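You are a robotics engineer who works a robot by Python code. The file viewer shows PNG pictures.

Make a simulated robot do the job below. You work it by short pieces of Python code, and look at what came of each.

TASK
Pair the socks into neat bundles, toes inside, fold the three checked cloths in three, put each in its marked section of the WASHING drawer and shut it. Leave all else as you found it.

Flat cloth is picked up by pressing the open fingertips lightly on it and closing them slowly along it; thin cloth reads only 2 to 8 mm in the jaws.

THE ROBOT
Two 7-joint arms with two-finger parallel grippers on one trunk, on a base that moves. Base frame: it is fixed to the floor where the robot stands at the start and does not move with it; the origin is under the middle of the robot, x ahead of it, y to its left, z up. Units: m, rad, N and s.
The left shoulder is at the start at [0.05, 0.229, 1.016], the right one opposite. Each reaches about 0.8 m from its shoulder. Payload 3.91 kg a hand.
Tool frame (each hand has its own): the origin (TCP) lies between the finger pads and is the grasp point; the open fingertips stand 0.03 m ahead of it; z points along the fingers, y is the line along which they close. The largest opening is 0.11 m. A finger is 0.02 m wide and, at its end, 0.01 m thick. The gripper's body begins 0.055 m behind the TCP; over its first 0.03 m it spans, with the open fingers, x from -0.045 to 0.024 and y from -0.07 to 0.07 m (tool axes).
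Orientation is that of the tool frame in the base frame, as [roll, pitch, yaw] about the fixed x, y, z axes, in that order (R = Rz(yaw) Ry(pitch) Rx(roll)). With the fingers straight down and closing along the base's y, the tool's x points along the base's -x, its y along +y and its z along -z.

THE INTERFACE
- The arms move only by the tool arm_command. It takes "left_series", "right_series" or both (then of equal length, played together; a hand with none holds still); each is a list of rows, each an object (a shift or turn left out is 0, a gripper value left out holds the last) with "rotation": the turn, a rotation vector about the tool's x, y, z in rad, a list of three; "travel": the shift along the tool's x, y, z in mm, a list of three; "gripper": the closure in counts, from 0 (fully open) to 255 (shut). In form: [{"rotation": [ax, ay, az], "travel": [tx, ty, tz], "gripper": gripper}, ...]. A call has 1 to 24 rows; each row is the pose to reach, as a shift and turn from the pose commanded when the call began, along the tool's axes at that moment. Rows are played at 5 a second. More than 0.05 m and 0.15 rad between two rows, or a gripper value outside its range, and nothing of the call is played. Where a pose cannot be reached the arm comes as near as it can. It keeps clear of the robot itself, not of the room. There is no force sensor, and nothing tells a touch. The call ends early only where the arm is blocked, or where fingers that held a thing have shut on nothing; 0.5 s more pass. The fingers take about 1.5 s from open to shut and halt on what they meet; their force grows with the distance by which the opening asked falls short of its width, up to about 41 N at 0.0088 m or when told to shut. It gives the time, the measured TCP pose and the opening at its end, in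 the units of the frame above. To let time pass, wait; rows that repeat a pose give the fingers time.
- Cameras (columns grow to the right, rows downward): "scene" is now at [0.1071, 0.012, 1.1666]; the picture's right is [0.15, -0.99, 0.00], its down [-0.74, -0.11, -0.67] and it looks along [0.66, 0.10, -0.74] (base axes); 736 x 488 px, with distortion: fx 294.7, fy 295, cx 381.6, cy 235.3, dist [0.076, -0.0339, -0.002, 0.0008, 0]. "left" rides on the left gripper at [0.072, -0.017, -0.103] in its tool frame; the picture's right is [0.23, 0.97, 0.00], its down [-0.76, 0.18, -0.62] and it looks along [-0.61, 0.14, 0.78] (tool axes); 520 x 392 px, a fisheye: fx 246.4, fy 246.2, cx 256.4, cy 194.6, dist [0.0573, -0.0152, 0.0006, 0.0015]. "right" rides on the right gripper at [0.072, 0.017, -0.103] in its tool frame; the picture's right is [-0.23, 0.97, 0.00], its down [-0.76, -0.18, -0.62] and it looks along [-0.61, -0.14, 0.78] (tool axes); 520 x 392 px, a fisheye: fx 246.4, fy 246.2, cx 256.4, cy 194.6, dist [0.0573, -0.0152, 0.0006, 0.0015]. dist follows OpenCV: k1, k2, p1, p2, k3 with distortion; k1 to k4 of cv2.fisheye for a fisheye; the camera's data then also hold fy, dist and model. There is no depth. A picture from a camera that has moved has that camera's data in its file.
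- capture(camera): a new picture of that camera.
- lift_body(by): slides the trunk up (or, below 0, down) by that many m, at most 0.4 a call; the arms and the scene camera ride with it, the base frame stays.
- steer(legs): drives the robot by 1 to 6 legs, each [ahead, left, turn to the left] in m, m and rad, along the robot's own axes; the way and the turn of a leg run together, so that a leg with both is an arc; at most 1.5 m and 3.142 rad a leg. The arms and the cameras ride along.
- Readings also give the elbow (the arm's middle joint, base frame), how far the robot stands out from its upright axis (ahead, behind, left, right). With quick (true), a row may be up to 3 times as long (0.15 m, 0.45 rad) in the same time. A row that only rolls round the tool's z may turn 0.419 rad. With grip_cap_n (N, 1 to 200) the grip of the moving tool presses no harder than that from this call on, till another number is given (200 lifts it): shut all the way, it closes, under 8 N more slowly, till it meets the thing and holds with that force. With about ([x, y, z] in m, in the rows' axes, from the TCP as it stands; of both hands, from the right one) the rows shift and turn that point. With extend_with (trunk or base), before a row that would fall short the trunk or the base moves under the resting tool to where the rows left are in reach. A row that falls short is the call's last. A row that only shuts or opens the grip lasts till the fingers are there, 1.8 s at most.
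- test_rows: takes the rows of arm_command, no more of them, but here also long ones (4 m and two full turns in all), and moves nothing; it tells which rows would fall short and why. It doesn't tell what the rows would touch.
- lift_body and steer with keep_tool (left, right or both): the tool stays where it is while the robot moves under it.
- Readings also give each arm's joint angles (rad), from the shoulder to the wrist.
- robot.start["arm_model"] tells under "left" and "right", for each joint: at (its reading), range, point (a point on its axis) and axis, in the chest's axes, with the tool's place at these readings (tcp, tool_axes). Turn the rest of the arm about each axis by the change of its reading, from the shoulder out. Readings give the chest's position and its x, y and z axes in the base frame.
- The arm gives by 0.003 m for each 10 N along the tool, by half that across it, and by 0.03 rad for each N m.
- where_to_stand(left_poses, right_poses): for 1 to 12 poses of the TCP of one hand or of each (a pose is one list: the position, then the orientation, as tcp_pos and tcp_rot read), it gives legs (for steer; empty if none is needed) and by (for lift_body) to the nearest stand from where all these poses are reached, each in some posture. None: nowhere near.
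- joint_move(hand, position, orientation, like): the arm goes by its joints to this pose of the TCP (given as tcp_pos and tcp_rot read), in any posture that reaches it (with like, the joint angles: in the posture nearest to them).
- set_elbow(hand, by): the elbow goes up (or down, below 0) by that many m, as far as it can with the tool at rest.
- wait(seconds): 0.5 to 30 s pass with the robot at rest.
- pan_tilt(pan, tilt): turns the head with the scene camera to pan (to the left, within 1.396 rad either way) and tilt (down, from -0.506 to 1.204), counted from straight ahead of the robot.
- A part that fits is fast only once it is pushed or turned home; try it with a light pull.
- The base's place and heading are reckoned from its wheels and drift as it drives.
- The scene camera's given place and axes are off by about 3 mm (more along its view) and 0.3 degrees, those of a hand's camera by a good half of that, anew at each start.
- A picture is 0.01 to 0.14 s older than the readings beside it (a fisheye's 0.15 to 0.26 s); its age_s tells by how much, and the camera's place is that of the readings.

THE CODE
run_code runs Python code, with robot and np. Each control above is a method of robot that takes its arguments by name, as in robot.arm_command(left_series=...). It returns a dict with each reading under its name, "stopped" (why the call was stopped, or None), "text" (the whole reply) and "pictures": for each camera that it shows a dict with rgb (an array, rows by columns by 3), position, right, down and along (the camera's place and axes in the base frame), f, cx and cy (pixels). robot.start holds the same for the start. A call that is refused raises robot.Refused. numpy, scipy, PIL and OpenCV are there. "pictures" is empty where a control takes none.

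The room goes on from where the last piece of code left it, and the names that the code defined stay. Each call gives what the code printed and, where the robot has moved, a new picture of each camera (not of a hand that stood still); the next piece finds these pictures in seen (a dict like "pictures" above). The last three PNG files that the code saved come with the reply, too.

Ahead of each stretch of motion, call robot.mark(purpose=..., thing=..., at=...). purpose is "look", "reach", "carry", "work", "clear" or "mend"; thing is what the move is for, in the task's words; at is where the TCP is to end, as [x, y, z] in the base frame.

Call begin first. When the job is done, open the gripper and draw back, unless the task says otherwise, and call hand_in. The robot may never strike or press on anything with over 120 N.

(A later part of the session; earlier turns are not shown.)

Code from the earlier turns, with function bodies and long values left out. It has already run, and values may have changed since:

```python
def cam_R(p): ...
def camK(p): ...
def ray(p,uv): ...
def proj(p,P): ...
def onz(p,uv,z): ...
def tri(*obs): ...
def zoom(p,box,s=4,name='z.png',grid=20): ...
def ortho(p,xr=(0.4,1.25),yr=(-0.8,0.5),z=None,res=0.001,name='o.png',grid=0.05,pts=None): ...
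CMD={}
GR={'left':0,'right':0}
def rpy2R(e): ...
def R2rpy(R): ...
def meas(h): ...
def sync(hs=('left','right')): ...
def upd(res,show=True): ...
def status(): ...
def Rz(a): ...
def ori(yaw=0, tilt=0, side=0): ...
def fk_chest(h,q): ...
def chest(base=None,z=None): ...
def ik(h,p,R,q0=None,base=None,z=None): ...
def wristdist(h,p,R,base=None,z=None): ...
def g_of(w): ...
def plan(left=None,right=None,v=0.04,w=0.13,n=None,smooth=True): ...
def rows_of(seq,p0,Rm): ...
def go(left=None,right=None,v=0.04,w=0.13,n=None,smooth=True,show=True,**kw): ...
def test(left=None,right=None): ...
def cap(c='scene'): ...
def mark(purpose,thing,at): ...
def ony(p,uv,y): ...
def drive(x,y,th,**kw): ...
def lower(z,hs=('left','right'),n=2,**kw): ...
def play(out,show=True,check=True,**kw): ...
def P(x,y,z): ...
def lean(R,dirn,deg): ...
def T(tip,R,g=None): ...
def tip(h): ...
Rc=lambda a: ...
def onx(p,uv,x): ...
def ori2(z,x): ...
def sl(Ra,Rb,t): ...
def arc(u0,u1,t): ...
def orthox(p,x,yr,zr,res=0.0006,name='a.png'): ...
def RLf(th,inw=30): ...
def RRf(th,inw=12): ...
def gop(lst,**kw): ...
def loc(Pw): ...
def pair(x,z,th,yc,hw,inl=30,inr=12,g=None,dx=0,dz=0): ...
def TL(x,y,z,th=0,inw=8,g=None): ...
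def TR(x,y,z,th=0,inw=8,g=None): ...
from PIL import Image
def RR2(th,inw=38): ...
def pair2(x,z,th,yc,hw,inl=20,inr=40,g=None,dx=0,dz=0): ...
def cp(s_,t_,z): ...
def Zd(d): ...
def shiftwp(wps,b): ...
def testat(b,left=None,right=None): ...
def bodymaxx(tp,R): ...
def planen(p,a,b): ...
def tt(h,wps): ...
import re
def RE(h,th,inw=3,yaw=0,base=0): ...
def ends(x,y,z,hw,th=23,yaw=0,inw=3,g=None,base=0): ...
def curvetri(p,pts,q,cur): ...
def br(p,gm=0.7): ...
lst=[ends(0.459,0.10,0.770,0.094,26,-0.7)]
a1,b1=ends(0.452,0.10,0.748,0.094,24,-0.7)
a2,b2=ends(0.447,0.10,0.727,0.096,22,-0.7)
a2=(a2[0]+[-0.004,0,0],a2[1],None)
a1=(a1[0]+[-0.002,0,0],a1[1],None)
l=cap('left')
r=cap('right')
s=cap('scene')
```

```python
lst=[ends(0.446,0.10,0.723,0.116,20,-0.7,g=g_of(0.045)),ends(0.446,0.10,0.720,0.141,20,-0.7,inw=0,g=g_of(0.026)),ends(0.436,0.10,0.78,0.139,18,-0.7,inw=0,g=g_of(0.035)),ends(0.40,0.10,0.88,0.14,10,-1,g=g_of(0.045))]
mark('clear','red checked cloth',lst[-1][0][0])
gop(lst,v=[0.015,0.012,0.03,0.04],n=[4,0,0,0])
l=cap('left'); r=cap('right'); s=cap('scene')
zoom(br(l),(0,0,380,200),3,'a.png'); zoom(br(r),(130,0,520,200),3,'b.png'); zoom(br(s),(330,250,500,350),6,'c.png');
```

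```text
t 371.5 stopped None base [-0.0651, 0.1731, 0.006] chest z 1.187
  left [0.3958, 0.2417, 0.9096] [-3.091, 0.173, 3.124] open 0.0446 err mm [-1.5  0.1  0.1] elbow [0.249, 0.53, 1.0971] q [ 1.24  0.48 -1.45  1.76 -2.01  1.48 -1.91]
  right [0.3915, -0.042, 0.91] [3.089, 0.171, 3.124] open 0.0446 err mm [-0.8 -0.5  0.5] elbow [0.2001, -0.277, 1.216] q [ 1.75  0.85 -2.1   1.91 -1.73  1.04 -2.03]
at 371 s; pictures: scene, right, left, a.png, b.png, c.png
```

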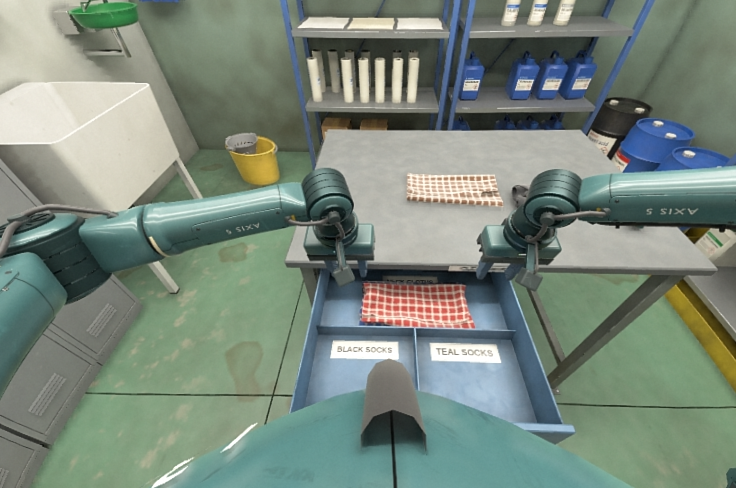

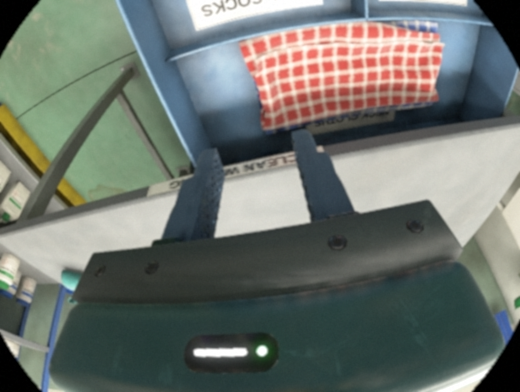

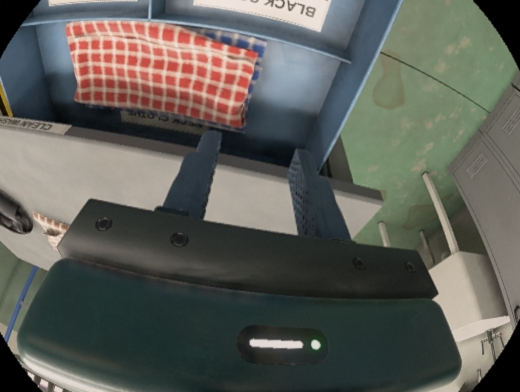

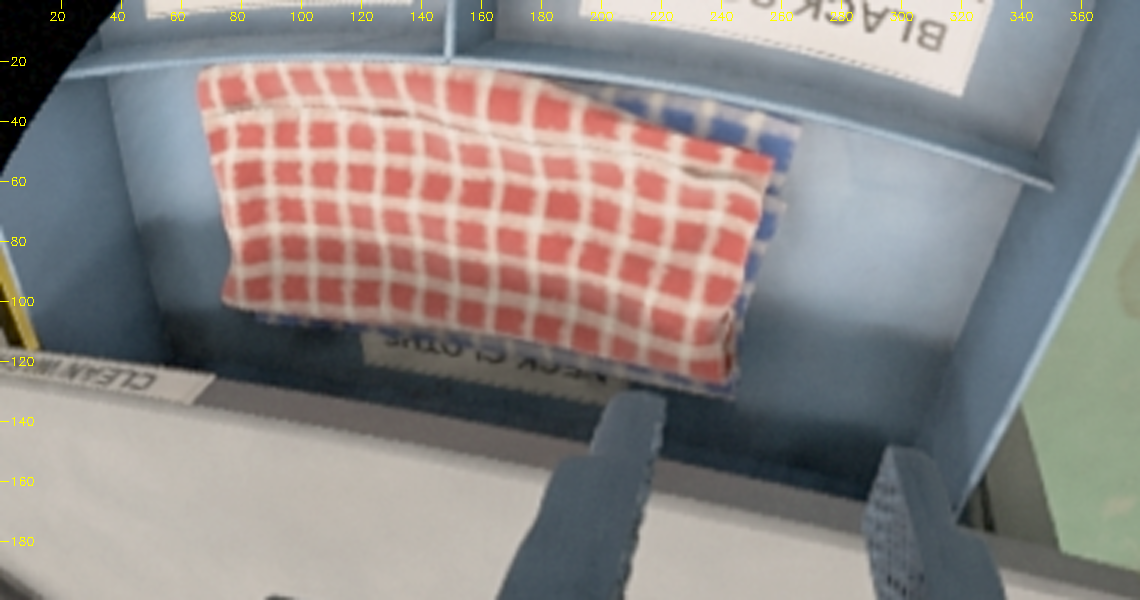

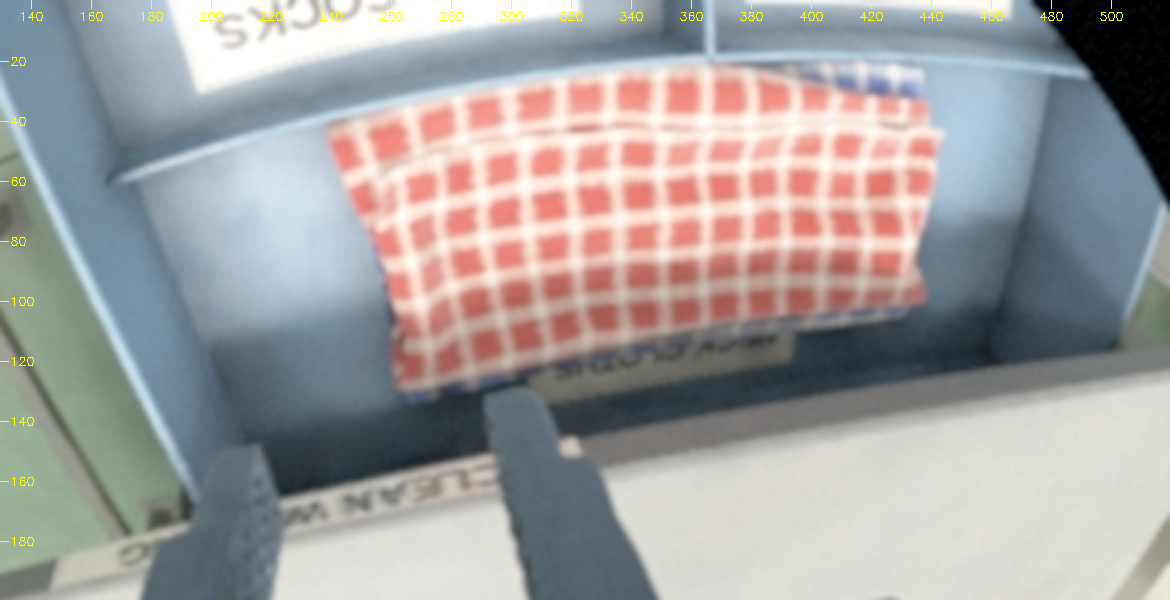

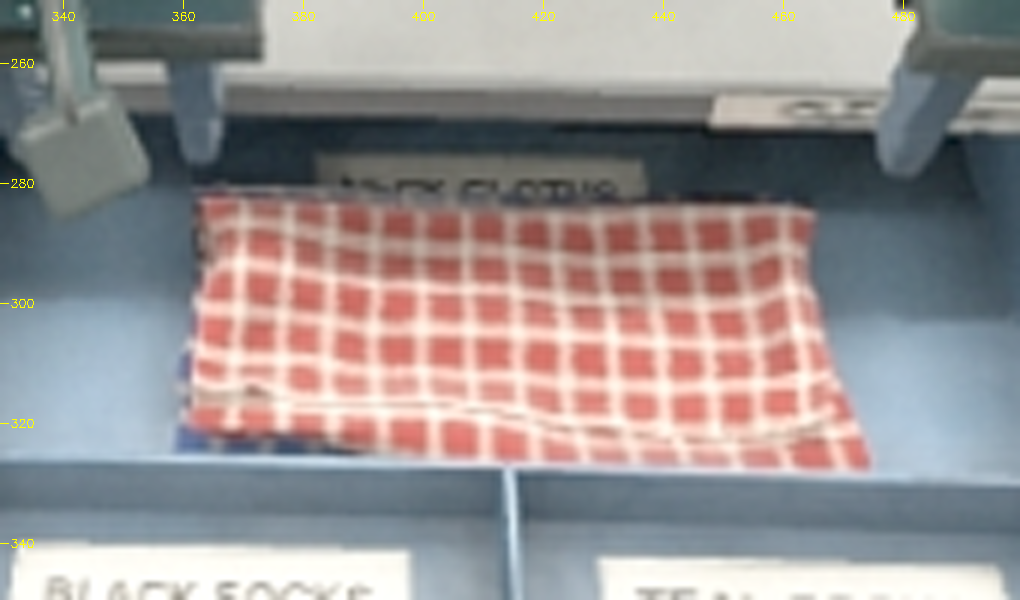

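```python
a=ortho(br(l),(0.33,0.54),(-0.07,0.27),z=0.722,res=0.0003,name='a.png',grid=0.02)
zoom(br(l),(180,20,280,140),9,'b.png',grid=10); zoom(br(s),(350,295,410,335),14,'c.png',grid=10)
print(tri((l,(257,53)),(r,(439,33.5)),(s,(360.5,320))), tri((l,(242,127)),(r,(438,100)),(s,(363,282.5))), tri((l,(66,24)),(r,(239,42))), tri((l,(74,100)),(r,(262,130)),(s,(465,285))))
print(tri((l,(255,64)),(r,(444,44)),(s,(361,314))))
```

```text
(array([0.3889, 0.223 , 0.7165]), [0.0027, 0.0025, 0.0047]) (array([0.4825, 0.223 , 0.733 ]), [0.004, 0.0012, 0.0051]) (array([ 0.369 , -0.0375,  0.7079]), [0.0024, 0.0024]) (array([ 0.4869, -0.0378,  0.72  ]), [0.0014, 0.003, 0.0044])
(array([0.399 , 0.223 , 0.7274]), [0.0032, 0.0013, 0.0038])
at 371 s; pictures: a.png, b.png, c.png
```

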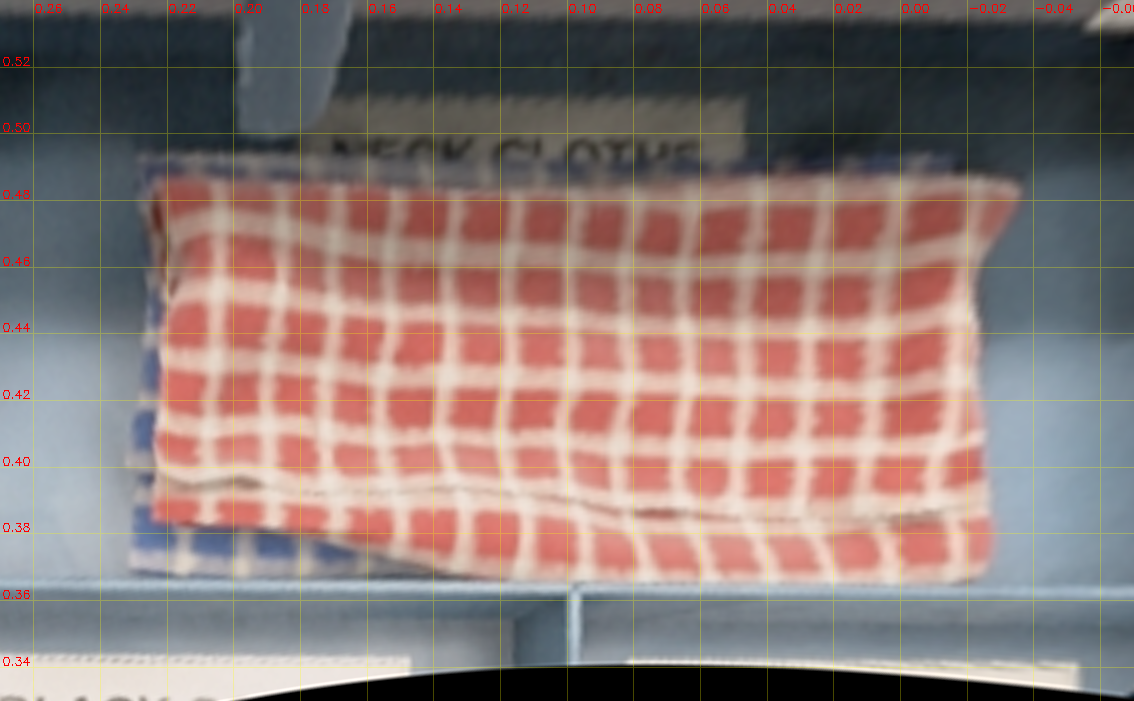

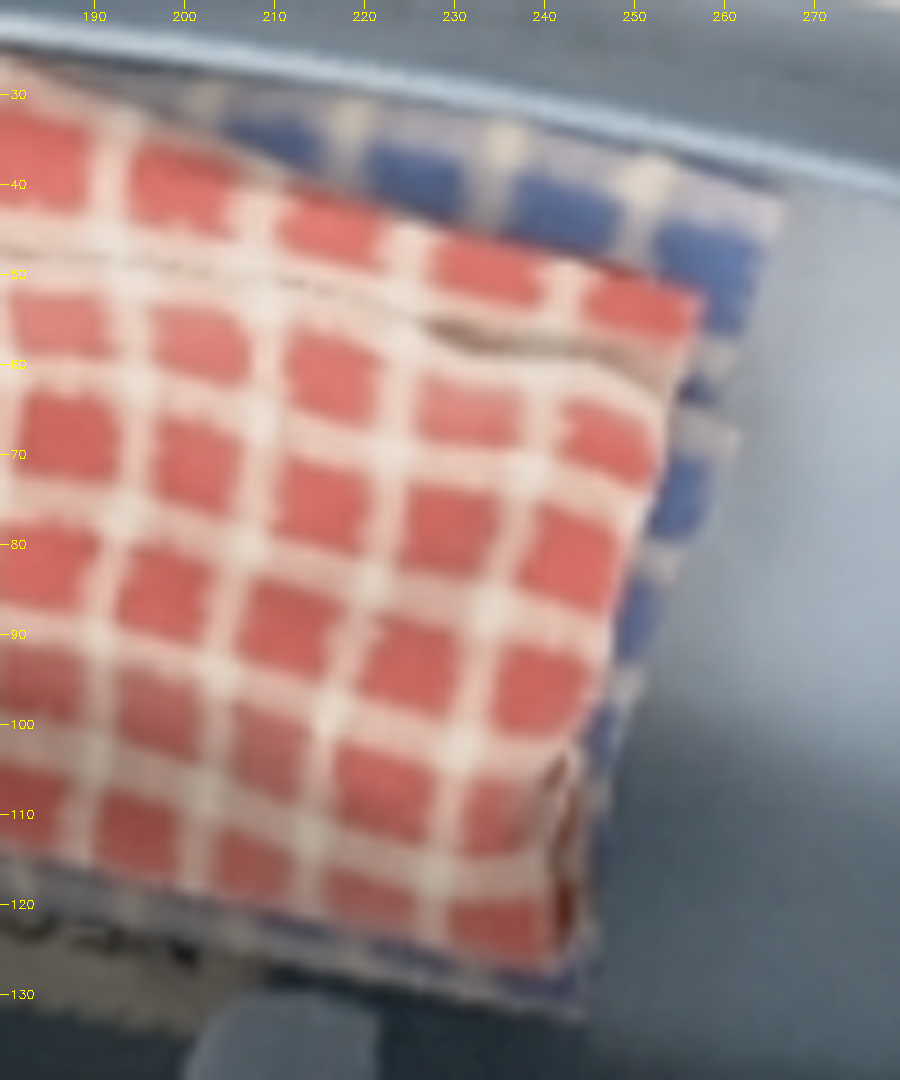

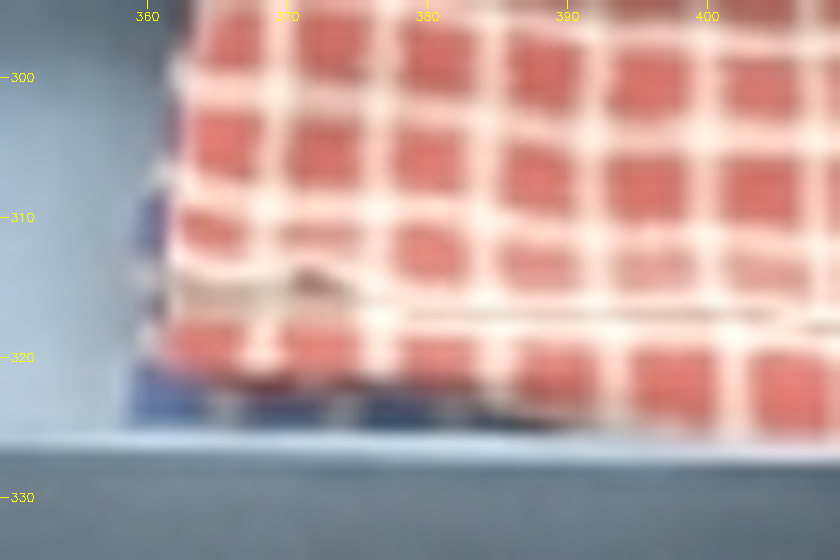

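```python
def ta(b,left=None,right=None):
    args={}
    for h,x in(('left',left),('right',right)):
        if x is not None: args[h+'_series']=rows_of([(w[0],w[1],GR[h]) for w in shiftwp(x,b)],*CMD[h])
    t=robot.test_rows(**args)['text']; return re.sub(r'; with extend[^)]*','',t)[:330]
for b in ((0.19,-0.41,np.radians(15)),(0.15,-0.41,np.radians(10)),(0.21,-0.42,np.radians(20))):
    print(np.round(b,2))
    print(' grey',ta(b,[T((0.70,-0.24,0.9),ori(80)),T((0.70,-0.24,0.82),ori(80)),T((0.62,-0.2,0.92),ori(80)),T((0.35,0.1,0.92),ori(90)),T((0.26,0.205,0.85),ori(90)),T((0.26,0.205,0.71),ori(90))]))
    print(' teal',ta(b,[T((0.66,-0.43,0.9),RLf(0,8)),T((0.66,-0.43,0.82),Zd(-20)@RLf(0,8)),T((0.55,-0.25,0.92),ori(80)),T((0.35,-0.05,0.92),ori(90)),T((0.26,-0.01,0.85),RLf(0,8)),T((0.26,-0.01,0.71),RLf(0,8))]))
    for th in (20,28):
        lst=[ends(0.70,-0.1,0.92,0.115,th,0),ends(0.775,-0.028,0.86,0.11,th,-4),ends(0.775,-0.028,0.82,0.11,th,-4),ends(0.775,-0.028,0.82,0.09,th,-4,10),ends(0.70,-0.05,0.90,0.088,th,-4,5)]
        print(' brown',th,ta(b,[a for a,_ in lst],[c for _,c in lst]))
```

```text
[ 0.19 -0.41  0.26]
 grey every row is in reach
 teal left hand would fall short: row 1, 2, 4, 5 (row 1: the arm would meet the other arm; short by 0.032 m and 0.209 rad; another posture of the arm reaches the last pose)
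 brown 20 left hand would fall short: row 2, 3, 4, 5 (row 2: joint 7 at its end (1 is at the shoulder); short by 0.085 m and 0.052 rad; another posture of the arm reaches the last pose)
right hand would fall short: row 2, 3, 4, 5 (row 2: joint 2 at its end (1 is at the shoulder); short by 0.025 m and 0.017 rad; the last pose is in reach w
 brown 28 left hand would fall short: row 2, 3, 4, 5 (row 2: joint 7 at its end (1 is at the shoulder); short by 0.069 m and 0.035 rad; another posture of the arm reaches the last pose)
right hand would fall short: row 2, 3, 4 (row 2: joint 2 at its end (1 is at the shoulder); short by 0.015 m and 0.0 rad; the last pose is in reach with t
[ 0.15 -0.41  0.17]
 grey every row is in reach
 teal every row is in reach
 brown 20 left hand would fall short: row 2, 3, 4, 5 (row 2: joint 7 at its end (1 is at the shoulder); short by 0.096 m and 0.052 rad; another posture of the arm reaches the last pose)
right hand would fall short: row 2, 3, 4, 5 (row 2: joint 2 at its end (1 is at the shoulder); short by 0.074 m and 0.035 rad; no clear posture reaches th
 brown 28 left hand would fall short: row 2, 3, 4, 5 (row 2: joint 7 at its end (1 is at the shoulder); short by 0.08 m and 0.035 rad; another posture of the arm reaches the last pose)
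right hand would fall short: row 2, 3, 4, 5 (row 2: joint 2 at its end (1 is at the shoulder); short by 0.06 m and 0.035 rad; no clear posture reaches the 
[ 0.21 -0.42  0.35]
 grey every row is in reach
 teal left hand would fall short: row 1, 2 (row 1: the arm would meet the other arm; short by 0.049 m and 0.262 rad; another posture of the arm reaches the last pose)
 brown 20 left hand would fall short: row 2, 3, 4, 5 (row 2: joint 7 at its end (1 is at the shoulder); short by 0.094 m and 0.052 rad; another posture of the arm reaches the last pose)
right hand would fall short: row 3 (row 3: joint 2 at its end (1 is at the shoulder); short by 0.02 m and 0.0 rad; the last pose is in reach with the trun
 brown 28 left hand would fall short: row 2, 3, 4, 5 (row 2: joint 7 at its end (1 is at the shoulder); short by 0.08 m and 0.035 rad; another posture of the arm reaches the last pose)
at 371 s; pictures: scene
```

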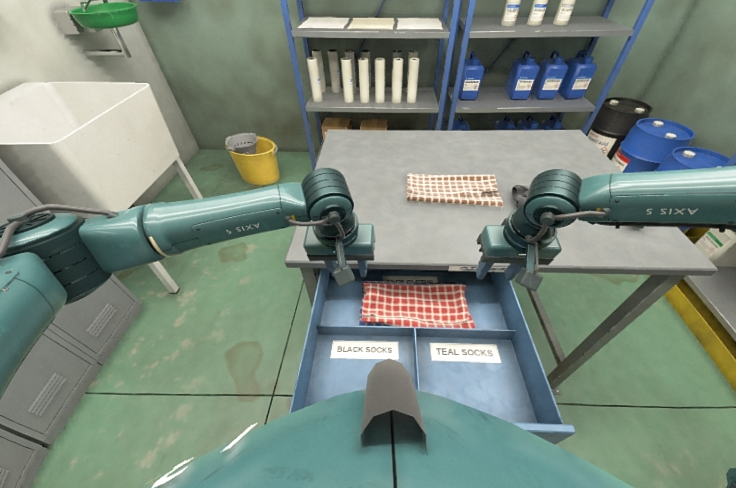

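```python
def ends2(x,y,z,hw,th=23,yaw=0,inw=3,g=None,bl=180,br_=0,thl=None):
    e=Zd(yaw)@np.array([0,hw,0]); c=np.array([x,y,z])
    return T(c+e,RE('left',th if thl is None else thl,inw,yaw,bl),g),T(c-e,RE('right',th,inw,yaw,br_),g)
def pre(b):
    M=Rz(b[2]); o=np.array([b[0],b[1],0])
    return [T(o+M@[0.48,0.2,0.92],M@ori(90,0))],[T(o+M@[0.46,-0.12,0.92],M@ori(-10,10))]
for b in ((0.21,-0.42,np.radians(22)),(0.21,-0.42,np.radians(30)),(0.20,-0.42,np.radians(38))):
    print(np.round(b,2)); pl_,pr_=pre(b)
    for th in (24,):
        lst=[ends2(0.70,-0.1,0.92,0.115,th,0),ends2(0.777,-0.028,0.86,0.11,th,-4),ends2(0.777,-0.028,0.82,0.11,th,-4),ends2(0.777,-0.028,0.82,0.09,th,-4,10),ends2(0.70,-0.05,0.90,0.088,th,-4,5)]
        print(' pick',th,ta(b,pl_+[a for a,_ in lst],pr_+[c for _,c in lst]))
for b in ((0.20,-0.42,np.radians(38)),(0.18,-0.42,np.radians(50)),(0.18,-0.41,np.radians(62)),(0.08,-0.42,np.radians(45))):
    print(np.round(b,2)); pl_,pr_=pre(b)
    for yy in (0.10,0.07):
        lst=[ends2(0.55,0.0,0.91,0.09,22,0),ends2(0.42,yy,0.87,0.09,20,0),ends2(0.42,yy,0.80,0.09,20,0),ends2(0.448,yy,0.735,0.094,22,0),ends2(0.448,yy,0.73,0.139,22,0)]
        print(' place',yy,ta(b,pl_+[a for a,_ in lst],pr_+[c for _,c in lst]))
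```

```text
[ 0.21 -0.42  0.38]
 pick 24 left hand would fall short: row 4, 5 (row 4: the arm is stretched; short by 0.037 m and 0.0 rad; another posture of the arm reaches the last pose)
[ 0.21 -0.42  0.52]
 pick 24 left hand would fall short: row 3, 4, 5, 6 (row 3: the arm is stretched; short by 0.035 m and 0.017 rad; another posture of the arm reaches the last pose)
[ 0.2  -0.42  0.66]
 pick 24 left hand would fall short: row 3, 4, 5, 6 (row 3: the arm is stretched; short by 0.078 m and 0.035 rad; another posture of the arm reaches the last pose)
[ 0.2  -0.42  0.66]
 place 0.1 right hand would fall short: row 3, 4, 5, 6 (row 3: joint 2 at its end (1 is at the shoulder); short by 0.039 m and 0.0 rad; no clear posture reaches the last pose from here; it does with the base 0.1 m ahead and 0.0 to the left; it does with the tool turned by [0.244, 0.052, 0.07] rad about the base axes)
 place 0.07 right hand would fall short: row 3, 4, 5 (row 3: joint 2 at its end (1 is at the shoulder); short by 0.009 m and 0.0 rad; another posture of the arm reaches the last pose)
[ 0.18 -0.42  0.87]
 place 0.1 left hand would fall short: row 6 (row 6: the arm is stretched; short by 0.035 m and 0.0 rad; the last pose is in reach with the trunk moved by -0.1 m)
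 place 0.07 left hand would fall short: row 6 (row 6: the arm is stretched; short by 0.007 m and 0.0 rad; the last pose is in reach with the trunk moved by -0.05 m)
[ 0.18 -0.41  1.08]
 place 0.1 left hand would fall short: row 5, 6 (row 5: the arm is stretched; short by 0.053 m and 0.017 rad; no clear posture reaches the last pose from here; it does with the base 0.1 m ahead and 0.0 to the left and the trunk moved by -0.15)
 place 0.07 left hand would fall short: row 5, 6 (row 5: the arm is stretched; short by 0.012 m and 0.0 rad; the last pose is in reach with the trunk moved by -0.15 m)
[ 0.08 -0.42  0.79]
 place 0.1 left hand would fall short: row 5, 6 (row 5: the arm is stretched; short by 0.059 m and 0.035 rad; no clear posture reaches the last pose from here; it does with the base 0.1 m ahead and 0.0 to the left and the trunk moved by -0.15)
 place 0.07 left hand would fall short: row 5, 6 (row 5: the arm is stretched; short by 0.022 m and 0.017 rad; the last pose is in reach with the trunk moved by -0.2 m)
at 371 s; pictures: scene
```

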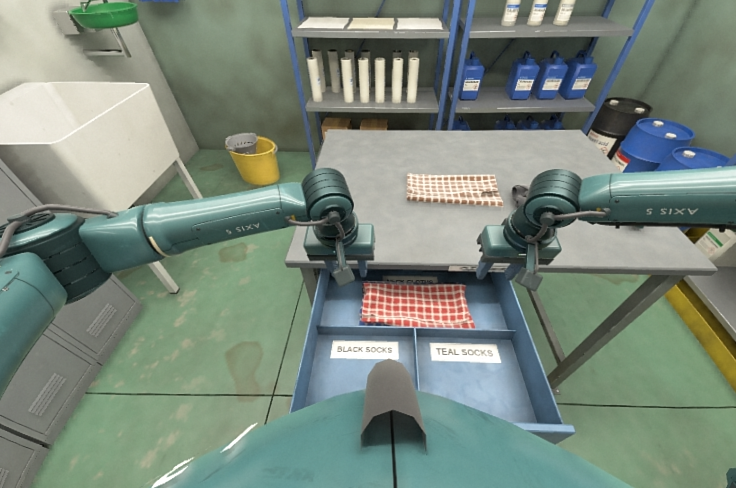

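```python
ortho(s,(0.6,0.92),(-0.25,0.2),z=0.823,res=0.0005,name='o.png',grid=0.02)
for th in (40,44):
  for x in (0.715,0.725):
    R=RE('right',th,0,-4)
    print(th,x,tt('right',[T((0.6,-0.03,0.9),RE('right',30,0,-4)),T((x,-0.027,0.85),R),T((x,-0.027,0.8225),R),T((0.56,0.10,0.8225),RE('right',30,0,0))]))
```

```text
40 0.715 right hand would fall short: row 2, 3 (row 2: the arm is stretched; short by 0.004 m and 0.0 rad; another posture of the arm reaches the last pose
40 0.725 right hand would fall short: row 2, 3 (row 2: the arm is stretched; short by 0.015 m and 0.017 rad; another posture of the arm reaches the last pose
44 0.715 right hand would fall short: row 3 (row 3: the arm is stretched; short by 0.008 m and 0.0 rad; another posture of the arm reaches the last pose
44 0.725 right hand would fall short: row 2, 3 (row 2: the arm is stretched; short by 0.006 m and 0.017 rad; another posture of the arm reaches the last pose
at 371 s; pictures: scene, o.png
```

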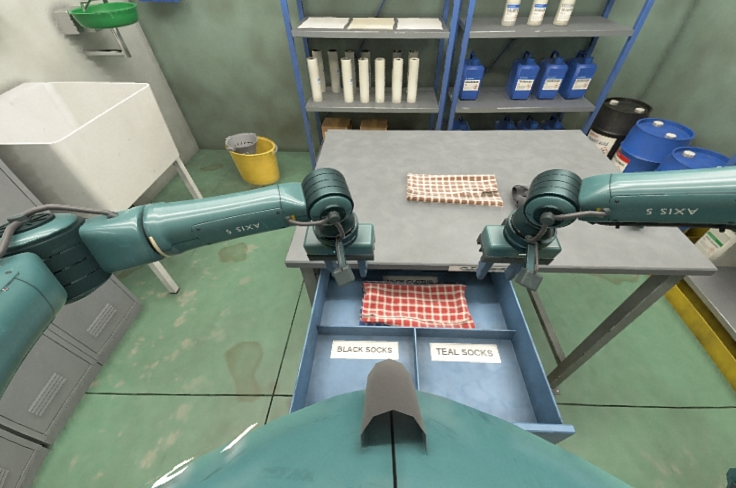

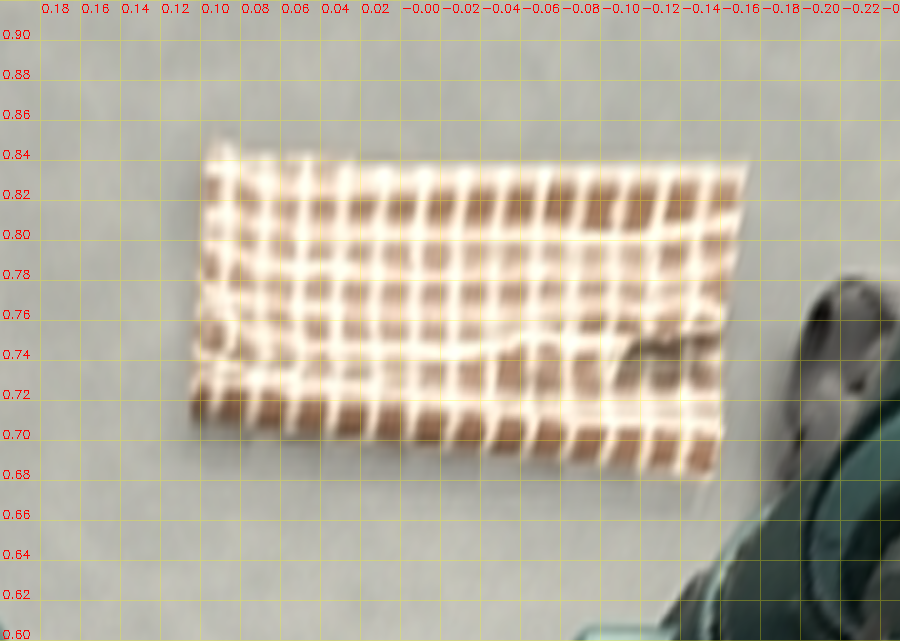

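```python
mark('reach','brown checked cloth',CMD['right'][0])
res=upd(robot.lift_body(by=-0.09,keep_tool='both'),False); sync(); status()
for th in (38,42):
  for x in (0.722,0.732):
    R=RE('right',th,0,-5)
    print(th,x,tt('right',[T((0.6,-0.03,0.9),RE('right',30,0,-4)),T((x,-0.027,0.85),R),T((x,-0.027,0.8225),R),T((0.56,0.10,0.8225),RE('right',30,0,0))]))
```

```text
t 373.5 stopped None base [-0.0651, 0.1731, 0.006] chest z 1.0964
  left [0.3965, 0.2412, 0.9105] [-3.091, 0.175, 3.124] open 0.0446 err mm [0. 0. 0.] elbow [0.2599, 0.5292, 1.0469] q [ 1.38  0.48 -1.34  1.8  -1.86  1.65 -1.9 ]
  right [0.3922, -0.0417, 0.9104] [3.089, 0.173, 3.124] open 0.0446 err mm [0. 0. 0.] elbow [0.1832, -0.2849, 1.1619] q [ 1.93  0.89 -2.02  1.95 -1.54  1.21 -2.1 ]
38 0.722 every row is in reach
38 0.732 right hand would fall short: row 2, 3 (row 2: the arm is stretched; short by 0.009 m and 0.017 rad; another posture of the arm reaches the last pose
42 0.722 every row is in reach
42 0.732 every row is in reach
at 374 s; pictures: scene
```

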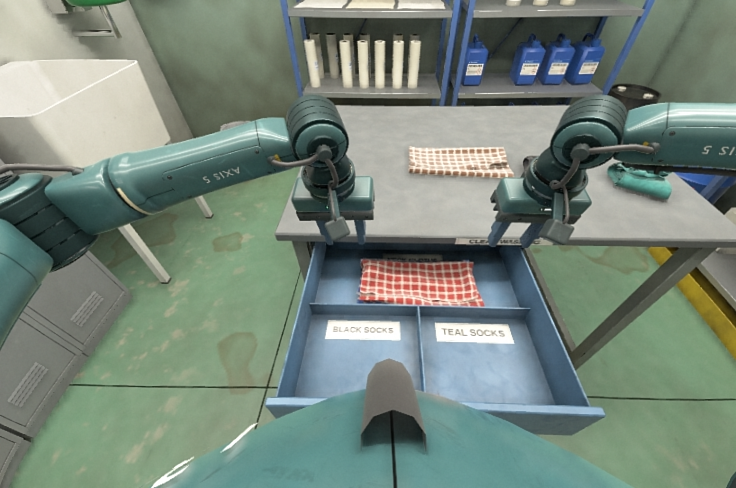

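```python
Rd=RE('right',41,0,-5); g=g_of(0.10)
mark('reach','brown checked cloth',(0.70,-0.027,0.865))
go([T((0.43,0.27,0.90),RE('left',15,3,0)),T((0.47,0.30,0.91),RE('left',20,3,0))],[T((0.58,-0.033,0.895),RE('right',28,0,-4),g_of(0.07)),T((0.72,-0.027,0.845),Rd,g)],v=0.04)
r=cap('right'); ortho(r,(0.62,0.86),(-0.2,0.14),z=0.823,res=0.0004,name='o.png',grid=0.02);
```

```text
t 375.9 stopped None base [-0.0652, 0.1731, 0.006] chest z 1.0968
  left [0.4593, 0.3016, 0.9375] [-3.091, 0.349, 3.14] open 0.0446 err mm [-0.5  0.  -0.7] elbow [0.2429, 0.5657, 1.062] q [ 1.42  0.61 -1.31  1.74 -1.95  1.55 -2.07]
  right [0.7, -0.0254, 0.8681] [-3.138, 0.714, 3.054] open 0.1 err mm [-0.4 -0.1  0.5] elbow [0.2919, -0.089, 1.0711] q [ 1.51  0.17 -1.9   0.51 -1.71  0.73 -2.51]
at 376 s; pictures: scene, right, left, o.png
```

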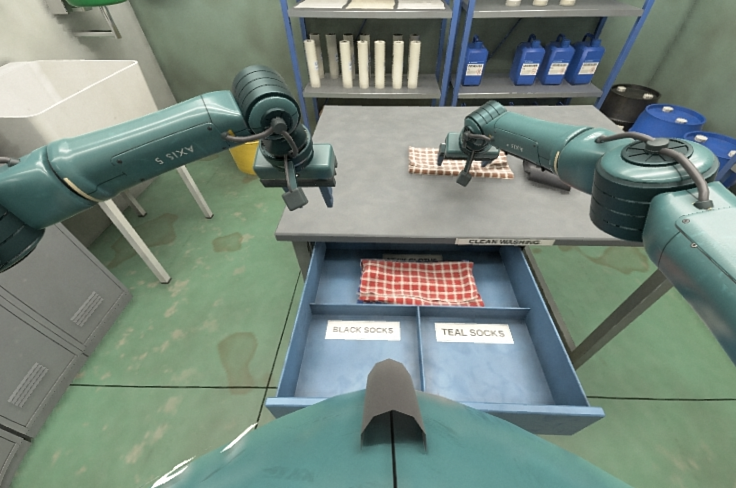

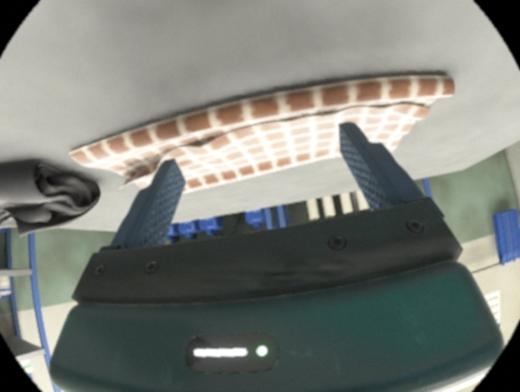

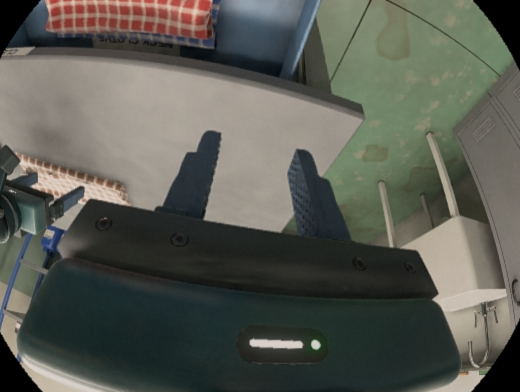

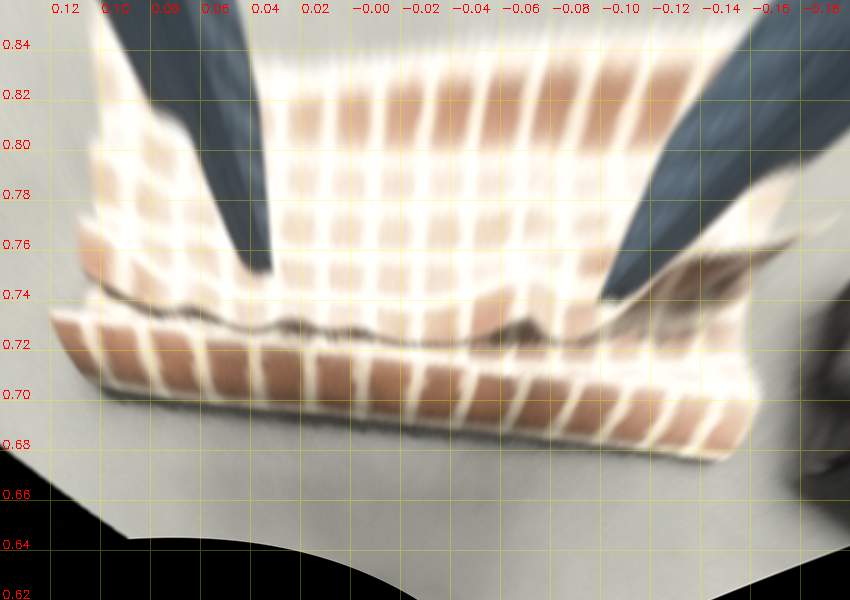

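```python
mark('carry','brown checked cloth',(0.66,0.0,0.845))
go(None,[T((0.722,-0.027,0.831),Rd),T((0.722,-0.027,0.8228),Rd)],v=[0.012,0.004])
go(None,[T((0.68,0.003,0.8226),RE('right',38,0,-4))],v=0.012)
r=cap('right'); s=cap('scene'); zoom(s,(380,120,540,220),6,'a.png');
```

```text
t 377.1 stopped None base [-0.0651, 0.1731, 0.006] chest z 1.0969
  left [0.4588, 0.3018, 0.9374] [-3.091, 0.349, 3.142] open 0.0446 err mm [-1.   0.2 -0.8] elbow [0.2429, 0.5657, 1.062] q [ 1.42  0.61 -1.31  1.74 -1.95  1.55 -2.07]
  right [0.7025, -0.0255, 0.8482] [-3.14, 0.719, 3.052] open 0.1 err mm [ 0.1 -0.2  2.8] elbow [0.291, -0.0749, 1.0549] q [ 1.46  0.13 -1.88  0.41 -1.69  0.69 -2.57]
t 378.5 stopped None base [-0.0651, 0.1731, 0.006] chest z 1.0968
  left [0.4592, 0.3019, 0.9367] [-3.091, 0.349, 3.142] open 0.0446 err mm [-0.6  0.3 -1.5] elbow [0.2431, 0.565, 1.0608] q [ 1.42  0.61 -1.31  1.74 -1.95  1.55 -2.08]
  right [0.662, 0.004, 0.8481] [3.135, 0.672, 3.07] open 0.1 err mm [ 0.4 -0.3  1.9] elbow [0.288, -0.119, 1.0839] q [ 1.56  0.27 -1.98  0.84 -1.83  0.75 -2.23]
at 379 s; pictures: scene, right, a.png
```

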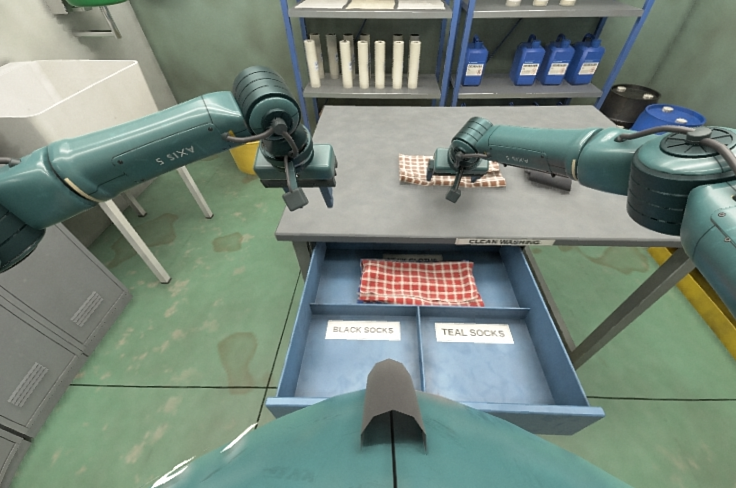

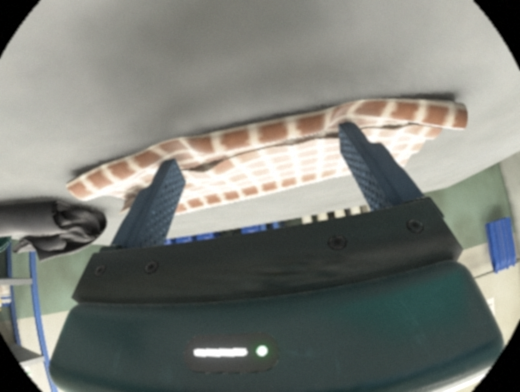

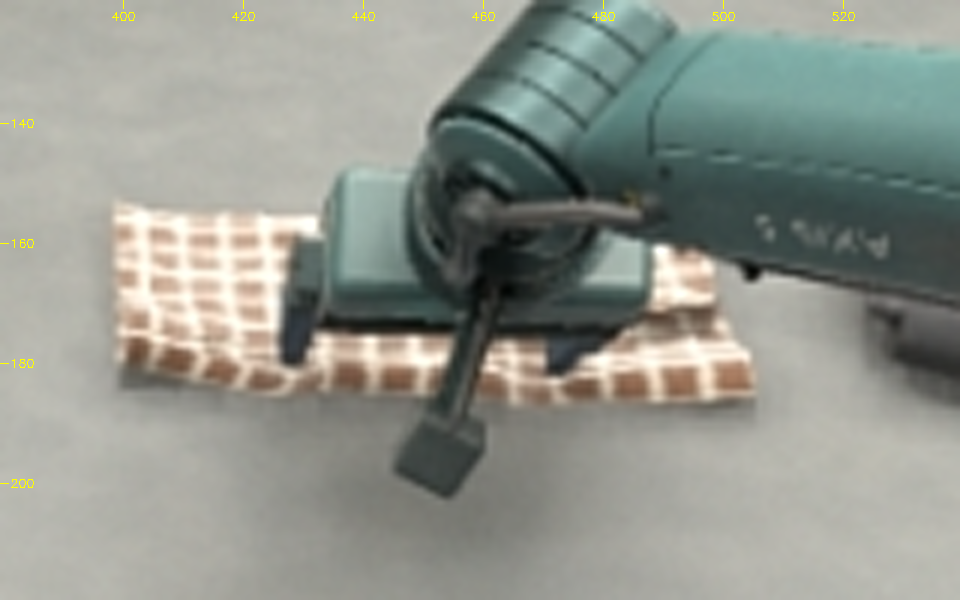

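```python
mark('carry','brown checked cloth',(0.535,0.10,0.847))
go(None,[T((0.55,0.10,0.8212),RE('right',29,0,-1))],v=0.018)
Rl,Rr=RE('left',23,4,0),RE('right',23,4,0); g=g_of(0.045)
mark('reach','brown checked cloth',(0.585,0.21,0.885))
go([T((0.48,0.295,0.91),RE('left',20,3,0)),T((0.54,0.26,0.895),Rl),T((0.597,0.21,0.858),Rl)],[T((0.55,0.098,0.86),RE('right',27,0,-1)),T((0.575,0.04,0.878),Rr,g),T((0.595,-0.01,0.858),Rr)],v=0.03)
l=cap('left'); r=cap('right')
a=ortho(l,(0.49,0.69),(0.13,0.28),z=0.821,res=0.00025,name=None,grid=0.02); b=ortho(r,(0.49,0.69),(-0.08,0.07),z=0.821,res=0.00025,name=None,grid=0.02)
Image.fromarray(np.hstack([a[:800,:600],b[:800,:600]])).save('a.png')
```

```text
t 380.7 stopped None base [-0.0651, 0.1731, 0.006] chest z 1.0974
  left [0.4591, 0.3019, 0.9369] [-3.091, 0.349, 3.142] open 0.0446 err mm [-0.7  0.3 -1.3] elbow [0.243, 0.565, 1.062] q [ 1.42  0.61 -1.32  1.74 -1.95  1.55 -2.07]
  right [0.5364, 0.1002, 0.8493] [3.136, 0.52, 3.121] open 0.1 err mm [ 0.9 -0.1  1.9] elbow [0.284, -0.129, 1.1269] q [ 1.7   0.3  -2.04  1.4  -1.91  0.97 -1.82]
t 382.8 stopped None base [-0.0651, 0.1731, 0.006] chest z 1.0974
  left [0.5848, 0.2126, 0.8839] [-3.074, 0.4, 3.14] open 0.0446 err mm [-0.5  0.5 -1.6] elbow [0.2881, 0.4257, 1.0511] q [ 1.41  0.14 -1.38  0.96 -2.04  1.28 -2.33]
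  right [0.5828, -0.0122, 0.8849] [3.07, 0.406, 3.14] open 0.0446 err mm [-0.5 -0.1 -0.6] elbow [0.263, -0.1892, 1.122] q [ 1.68  0.51 -1.91  1.2  -1.59  0.98 -2.41]
at 383 s; pictures: scene, right, left, a.png
```

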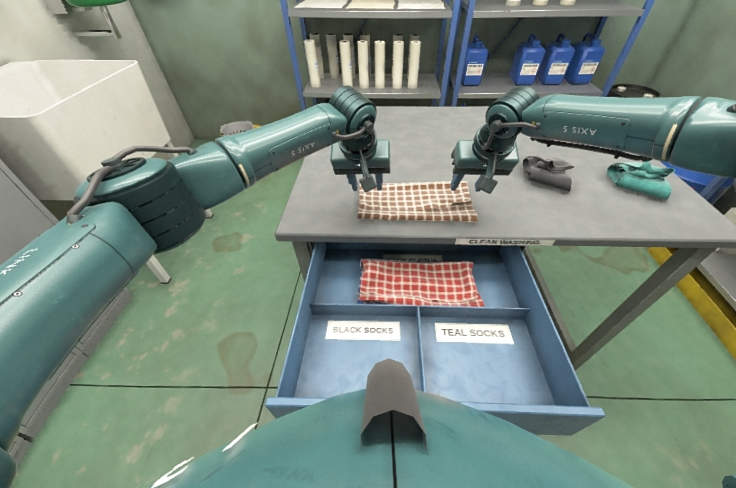

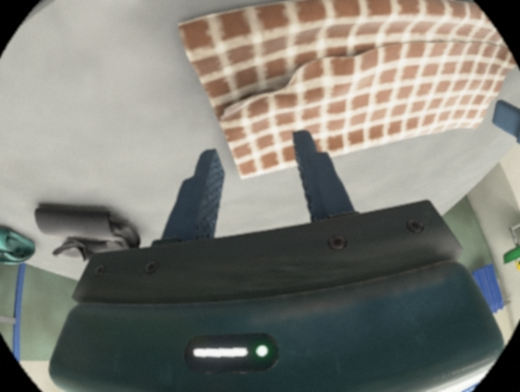

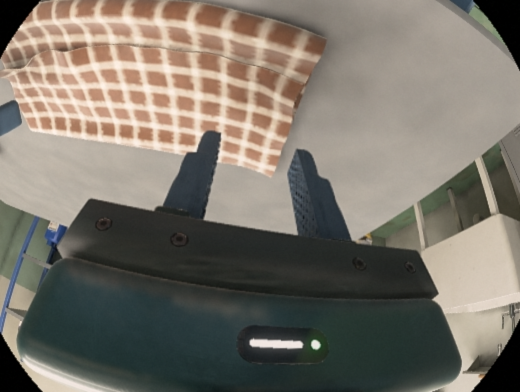

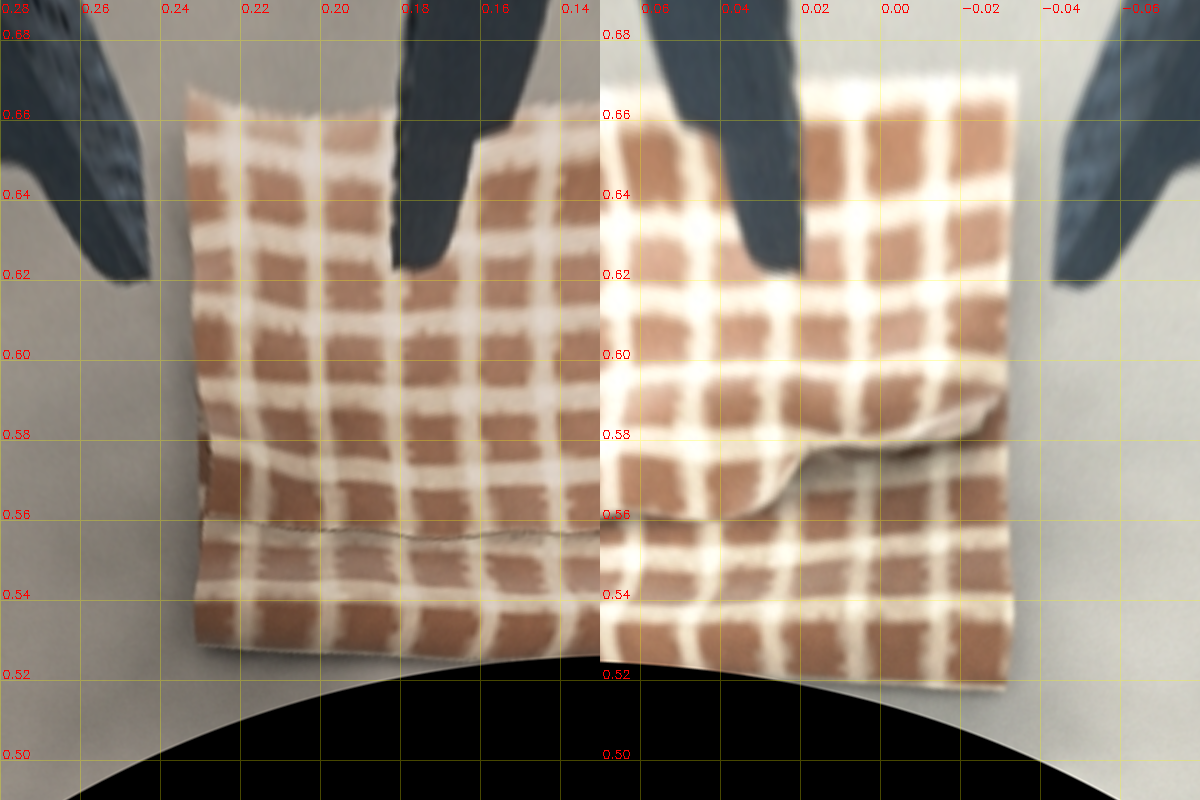

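```python
status()
Rl,Rr=RE('left',23,4,0),RE('right',23,4,-0.5)
Rl2,Rr2=RE('left',23,10,0),RE('right',23,10,-0.5)
qL=np.array([0.603,0.2125,0.8193]); qR=np.array([0.603,-0.0138,0.819])
mark('reach','brown checked cloth',qL-0.03*Rl[:,2])
go([T(qL+[0,0,0.010],Rl),T(qL,Rl)],[T(qR+[0,0,0.010],Rr),T(qR,Rr)],v=[0.015,0.004])
eL=qL+[0,-0.020,0]; eR=qR+[0,0.020,0]
gv=[meas(h)[0][2]-CMD[h][0][2] for h in ('left','right')]; print(gv)
if min(gv)>0.0012:
    mark('work','brown checked cloth',eL+[0,0,0.06])
    go([T(eL,Rl2,255),T(eL,Rl2),T(eL+[0,-0.002,0.03],RE('left',23,6,0))],[T(eR,Rr2,255),T(eR,Rr2),T(eR+[0,0.002,0.03],RE('right',23,6,-0.5))],n=[8,1,3],smooth=False)
l=cap('left'); r=cap('right'); s=cap('scene')
Image.fromarray(np.hstack([zoom(l,(120,20,400,220),3,None),zoom(r,(120,20,400,220),3,None)])).save('a.png'); zoom(s,(335,150,505,250),7,'b.png');
```

```text
t 382.8 stopped None base [-0.0651, 0.1731, 0.006] chest z 1.0974
  left [0.5848, 0.2126, 0.8839] [-3.074, 0.4, 3.14] open 0.0446 err mm [-0.5  0.5 -1.6] elbow [0.2881, 0.4257, 1.0511] q [ 1.41  0.14 -1.38  0.96 -2.04  1.28 -2.33]
  right [0.5828, -0.0122, 0.8849] [3.07, 0.406, 3.14] open 0.0446 err mm [-0.5 -0.1 -0.6] elbow [0.263, -0.1892, 1.122] q [ 1.68  0.51 -1.91  1.2  -1.59  0.98 -2.41]
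t 384.3 stopped None base [-0.0651, 0.1731, 0.006] chest z 1.0975
  left [0.5905, 0.2148, 0.8489] [-3.075, 0.407, 3.138] open 0.0446 err mm [-0.8  0.2  2.1] elbow [0.285, 0.4189, 1.0351] q [ 1.36  0.11 -1.4   0.89 -2.06  1.21 -2.36]
  right [0.5908, -0.0156, 0.8496] [3.072, 0.406, 3.131] open 0.0446 err mm [-0.5  0.2  3.1] elbow [0.269, -0.179, 1.1019] q [ 1.61  0.47 -1.92  1.11 -1.61  0.93 -2.43]
[np.float64(0.002052123503184622), np.float64(0.003052123503184845)]
t 387.0 stopped None base [-0.0651, 0.1731, 0.006] chest z 1.0984
  left [0.5904, 0.194, 0.8751] [-3.037, 0.401, 3.14] open 0.0066 err mm [-0.9  0.4 -1.7] elbow [0.288, 0.409, 1.048] q [ 1.4   0.08 -1.38  0.87 -2.02  1.23 -2.36]
  right [0.5907, 0.0051, 0.876] [3.037, 0.404, 3.138] open 0.004 err mm [-0.6 -0.1 -0.5] elbow [0.2701, -0.174, 1.1162] q [ 1.66  0.46 -1.91  1.13 -1.56  0.95 -2.44]
at 387 s; pictures: scene, right, left, a.png, b.png
```

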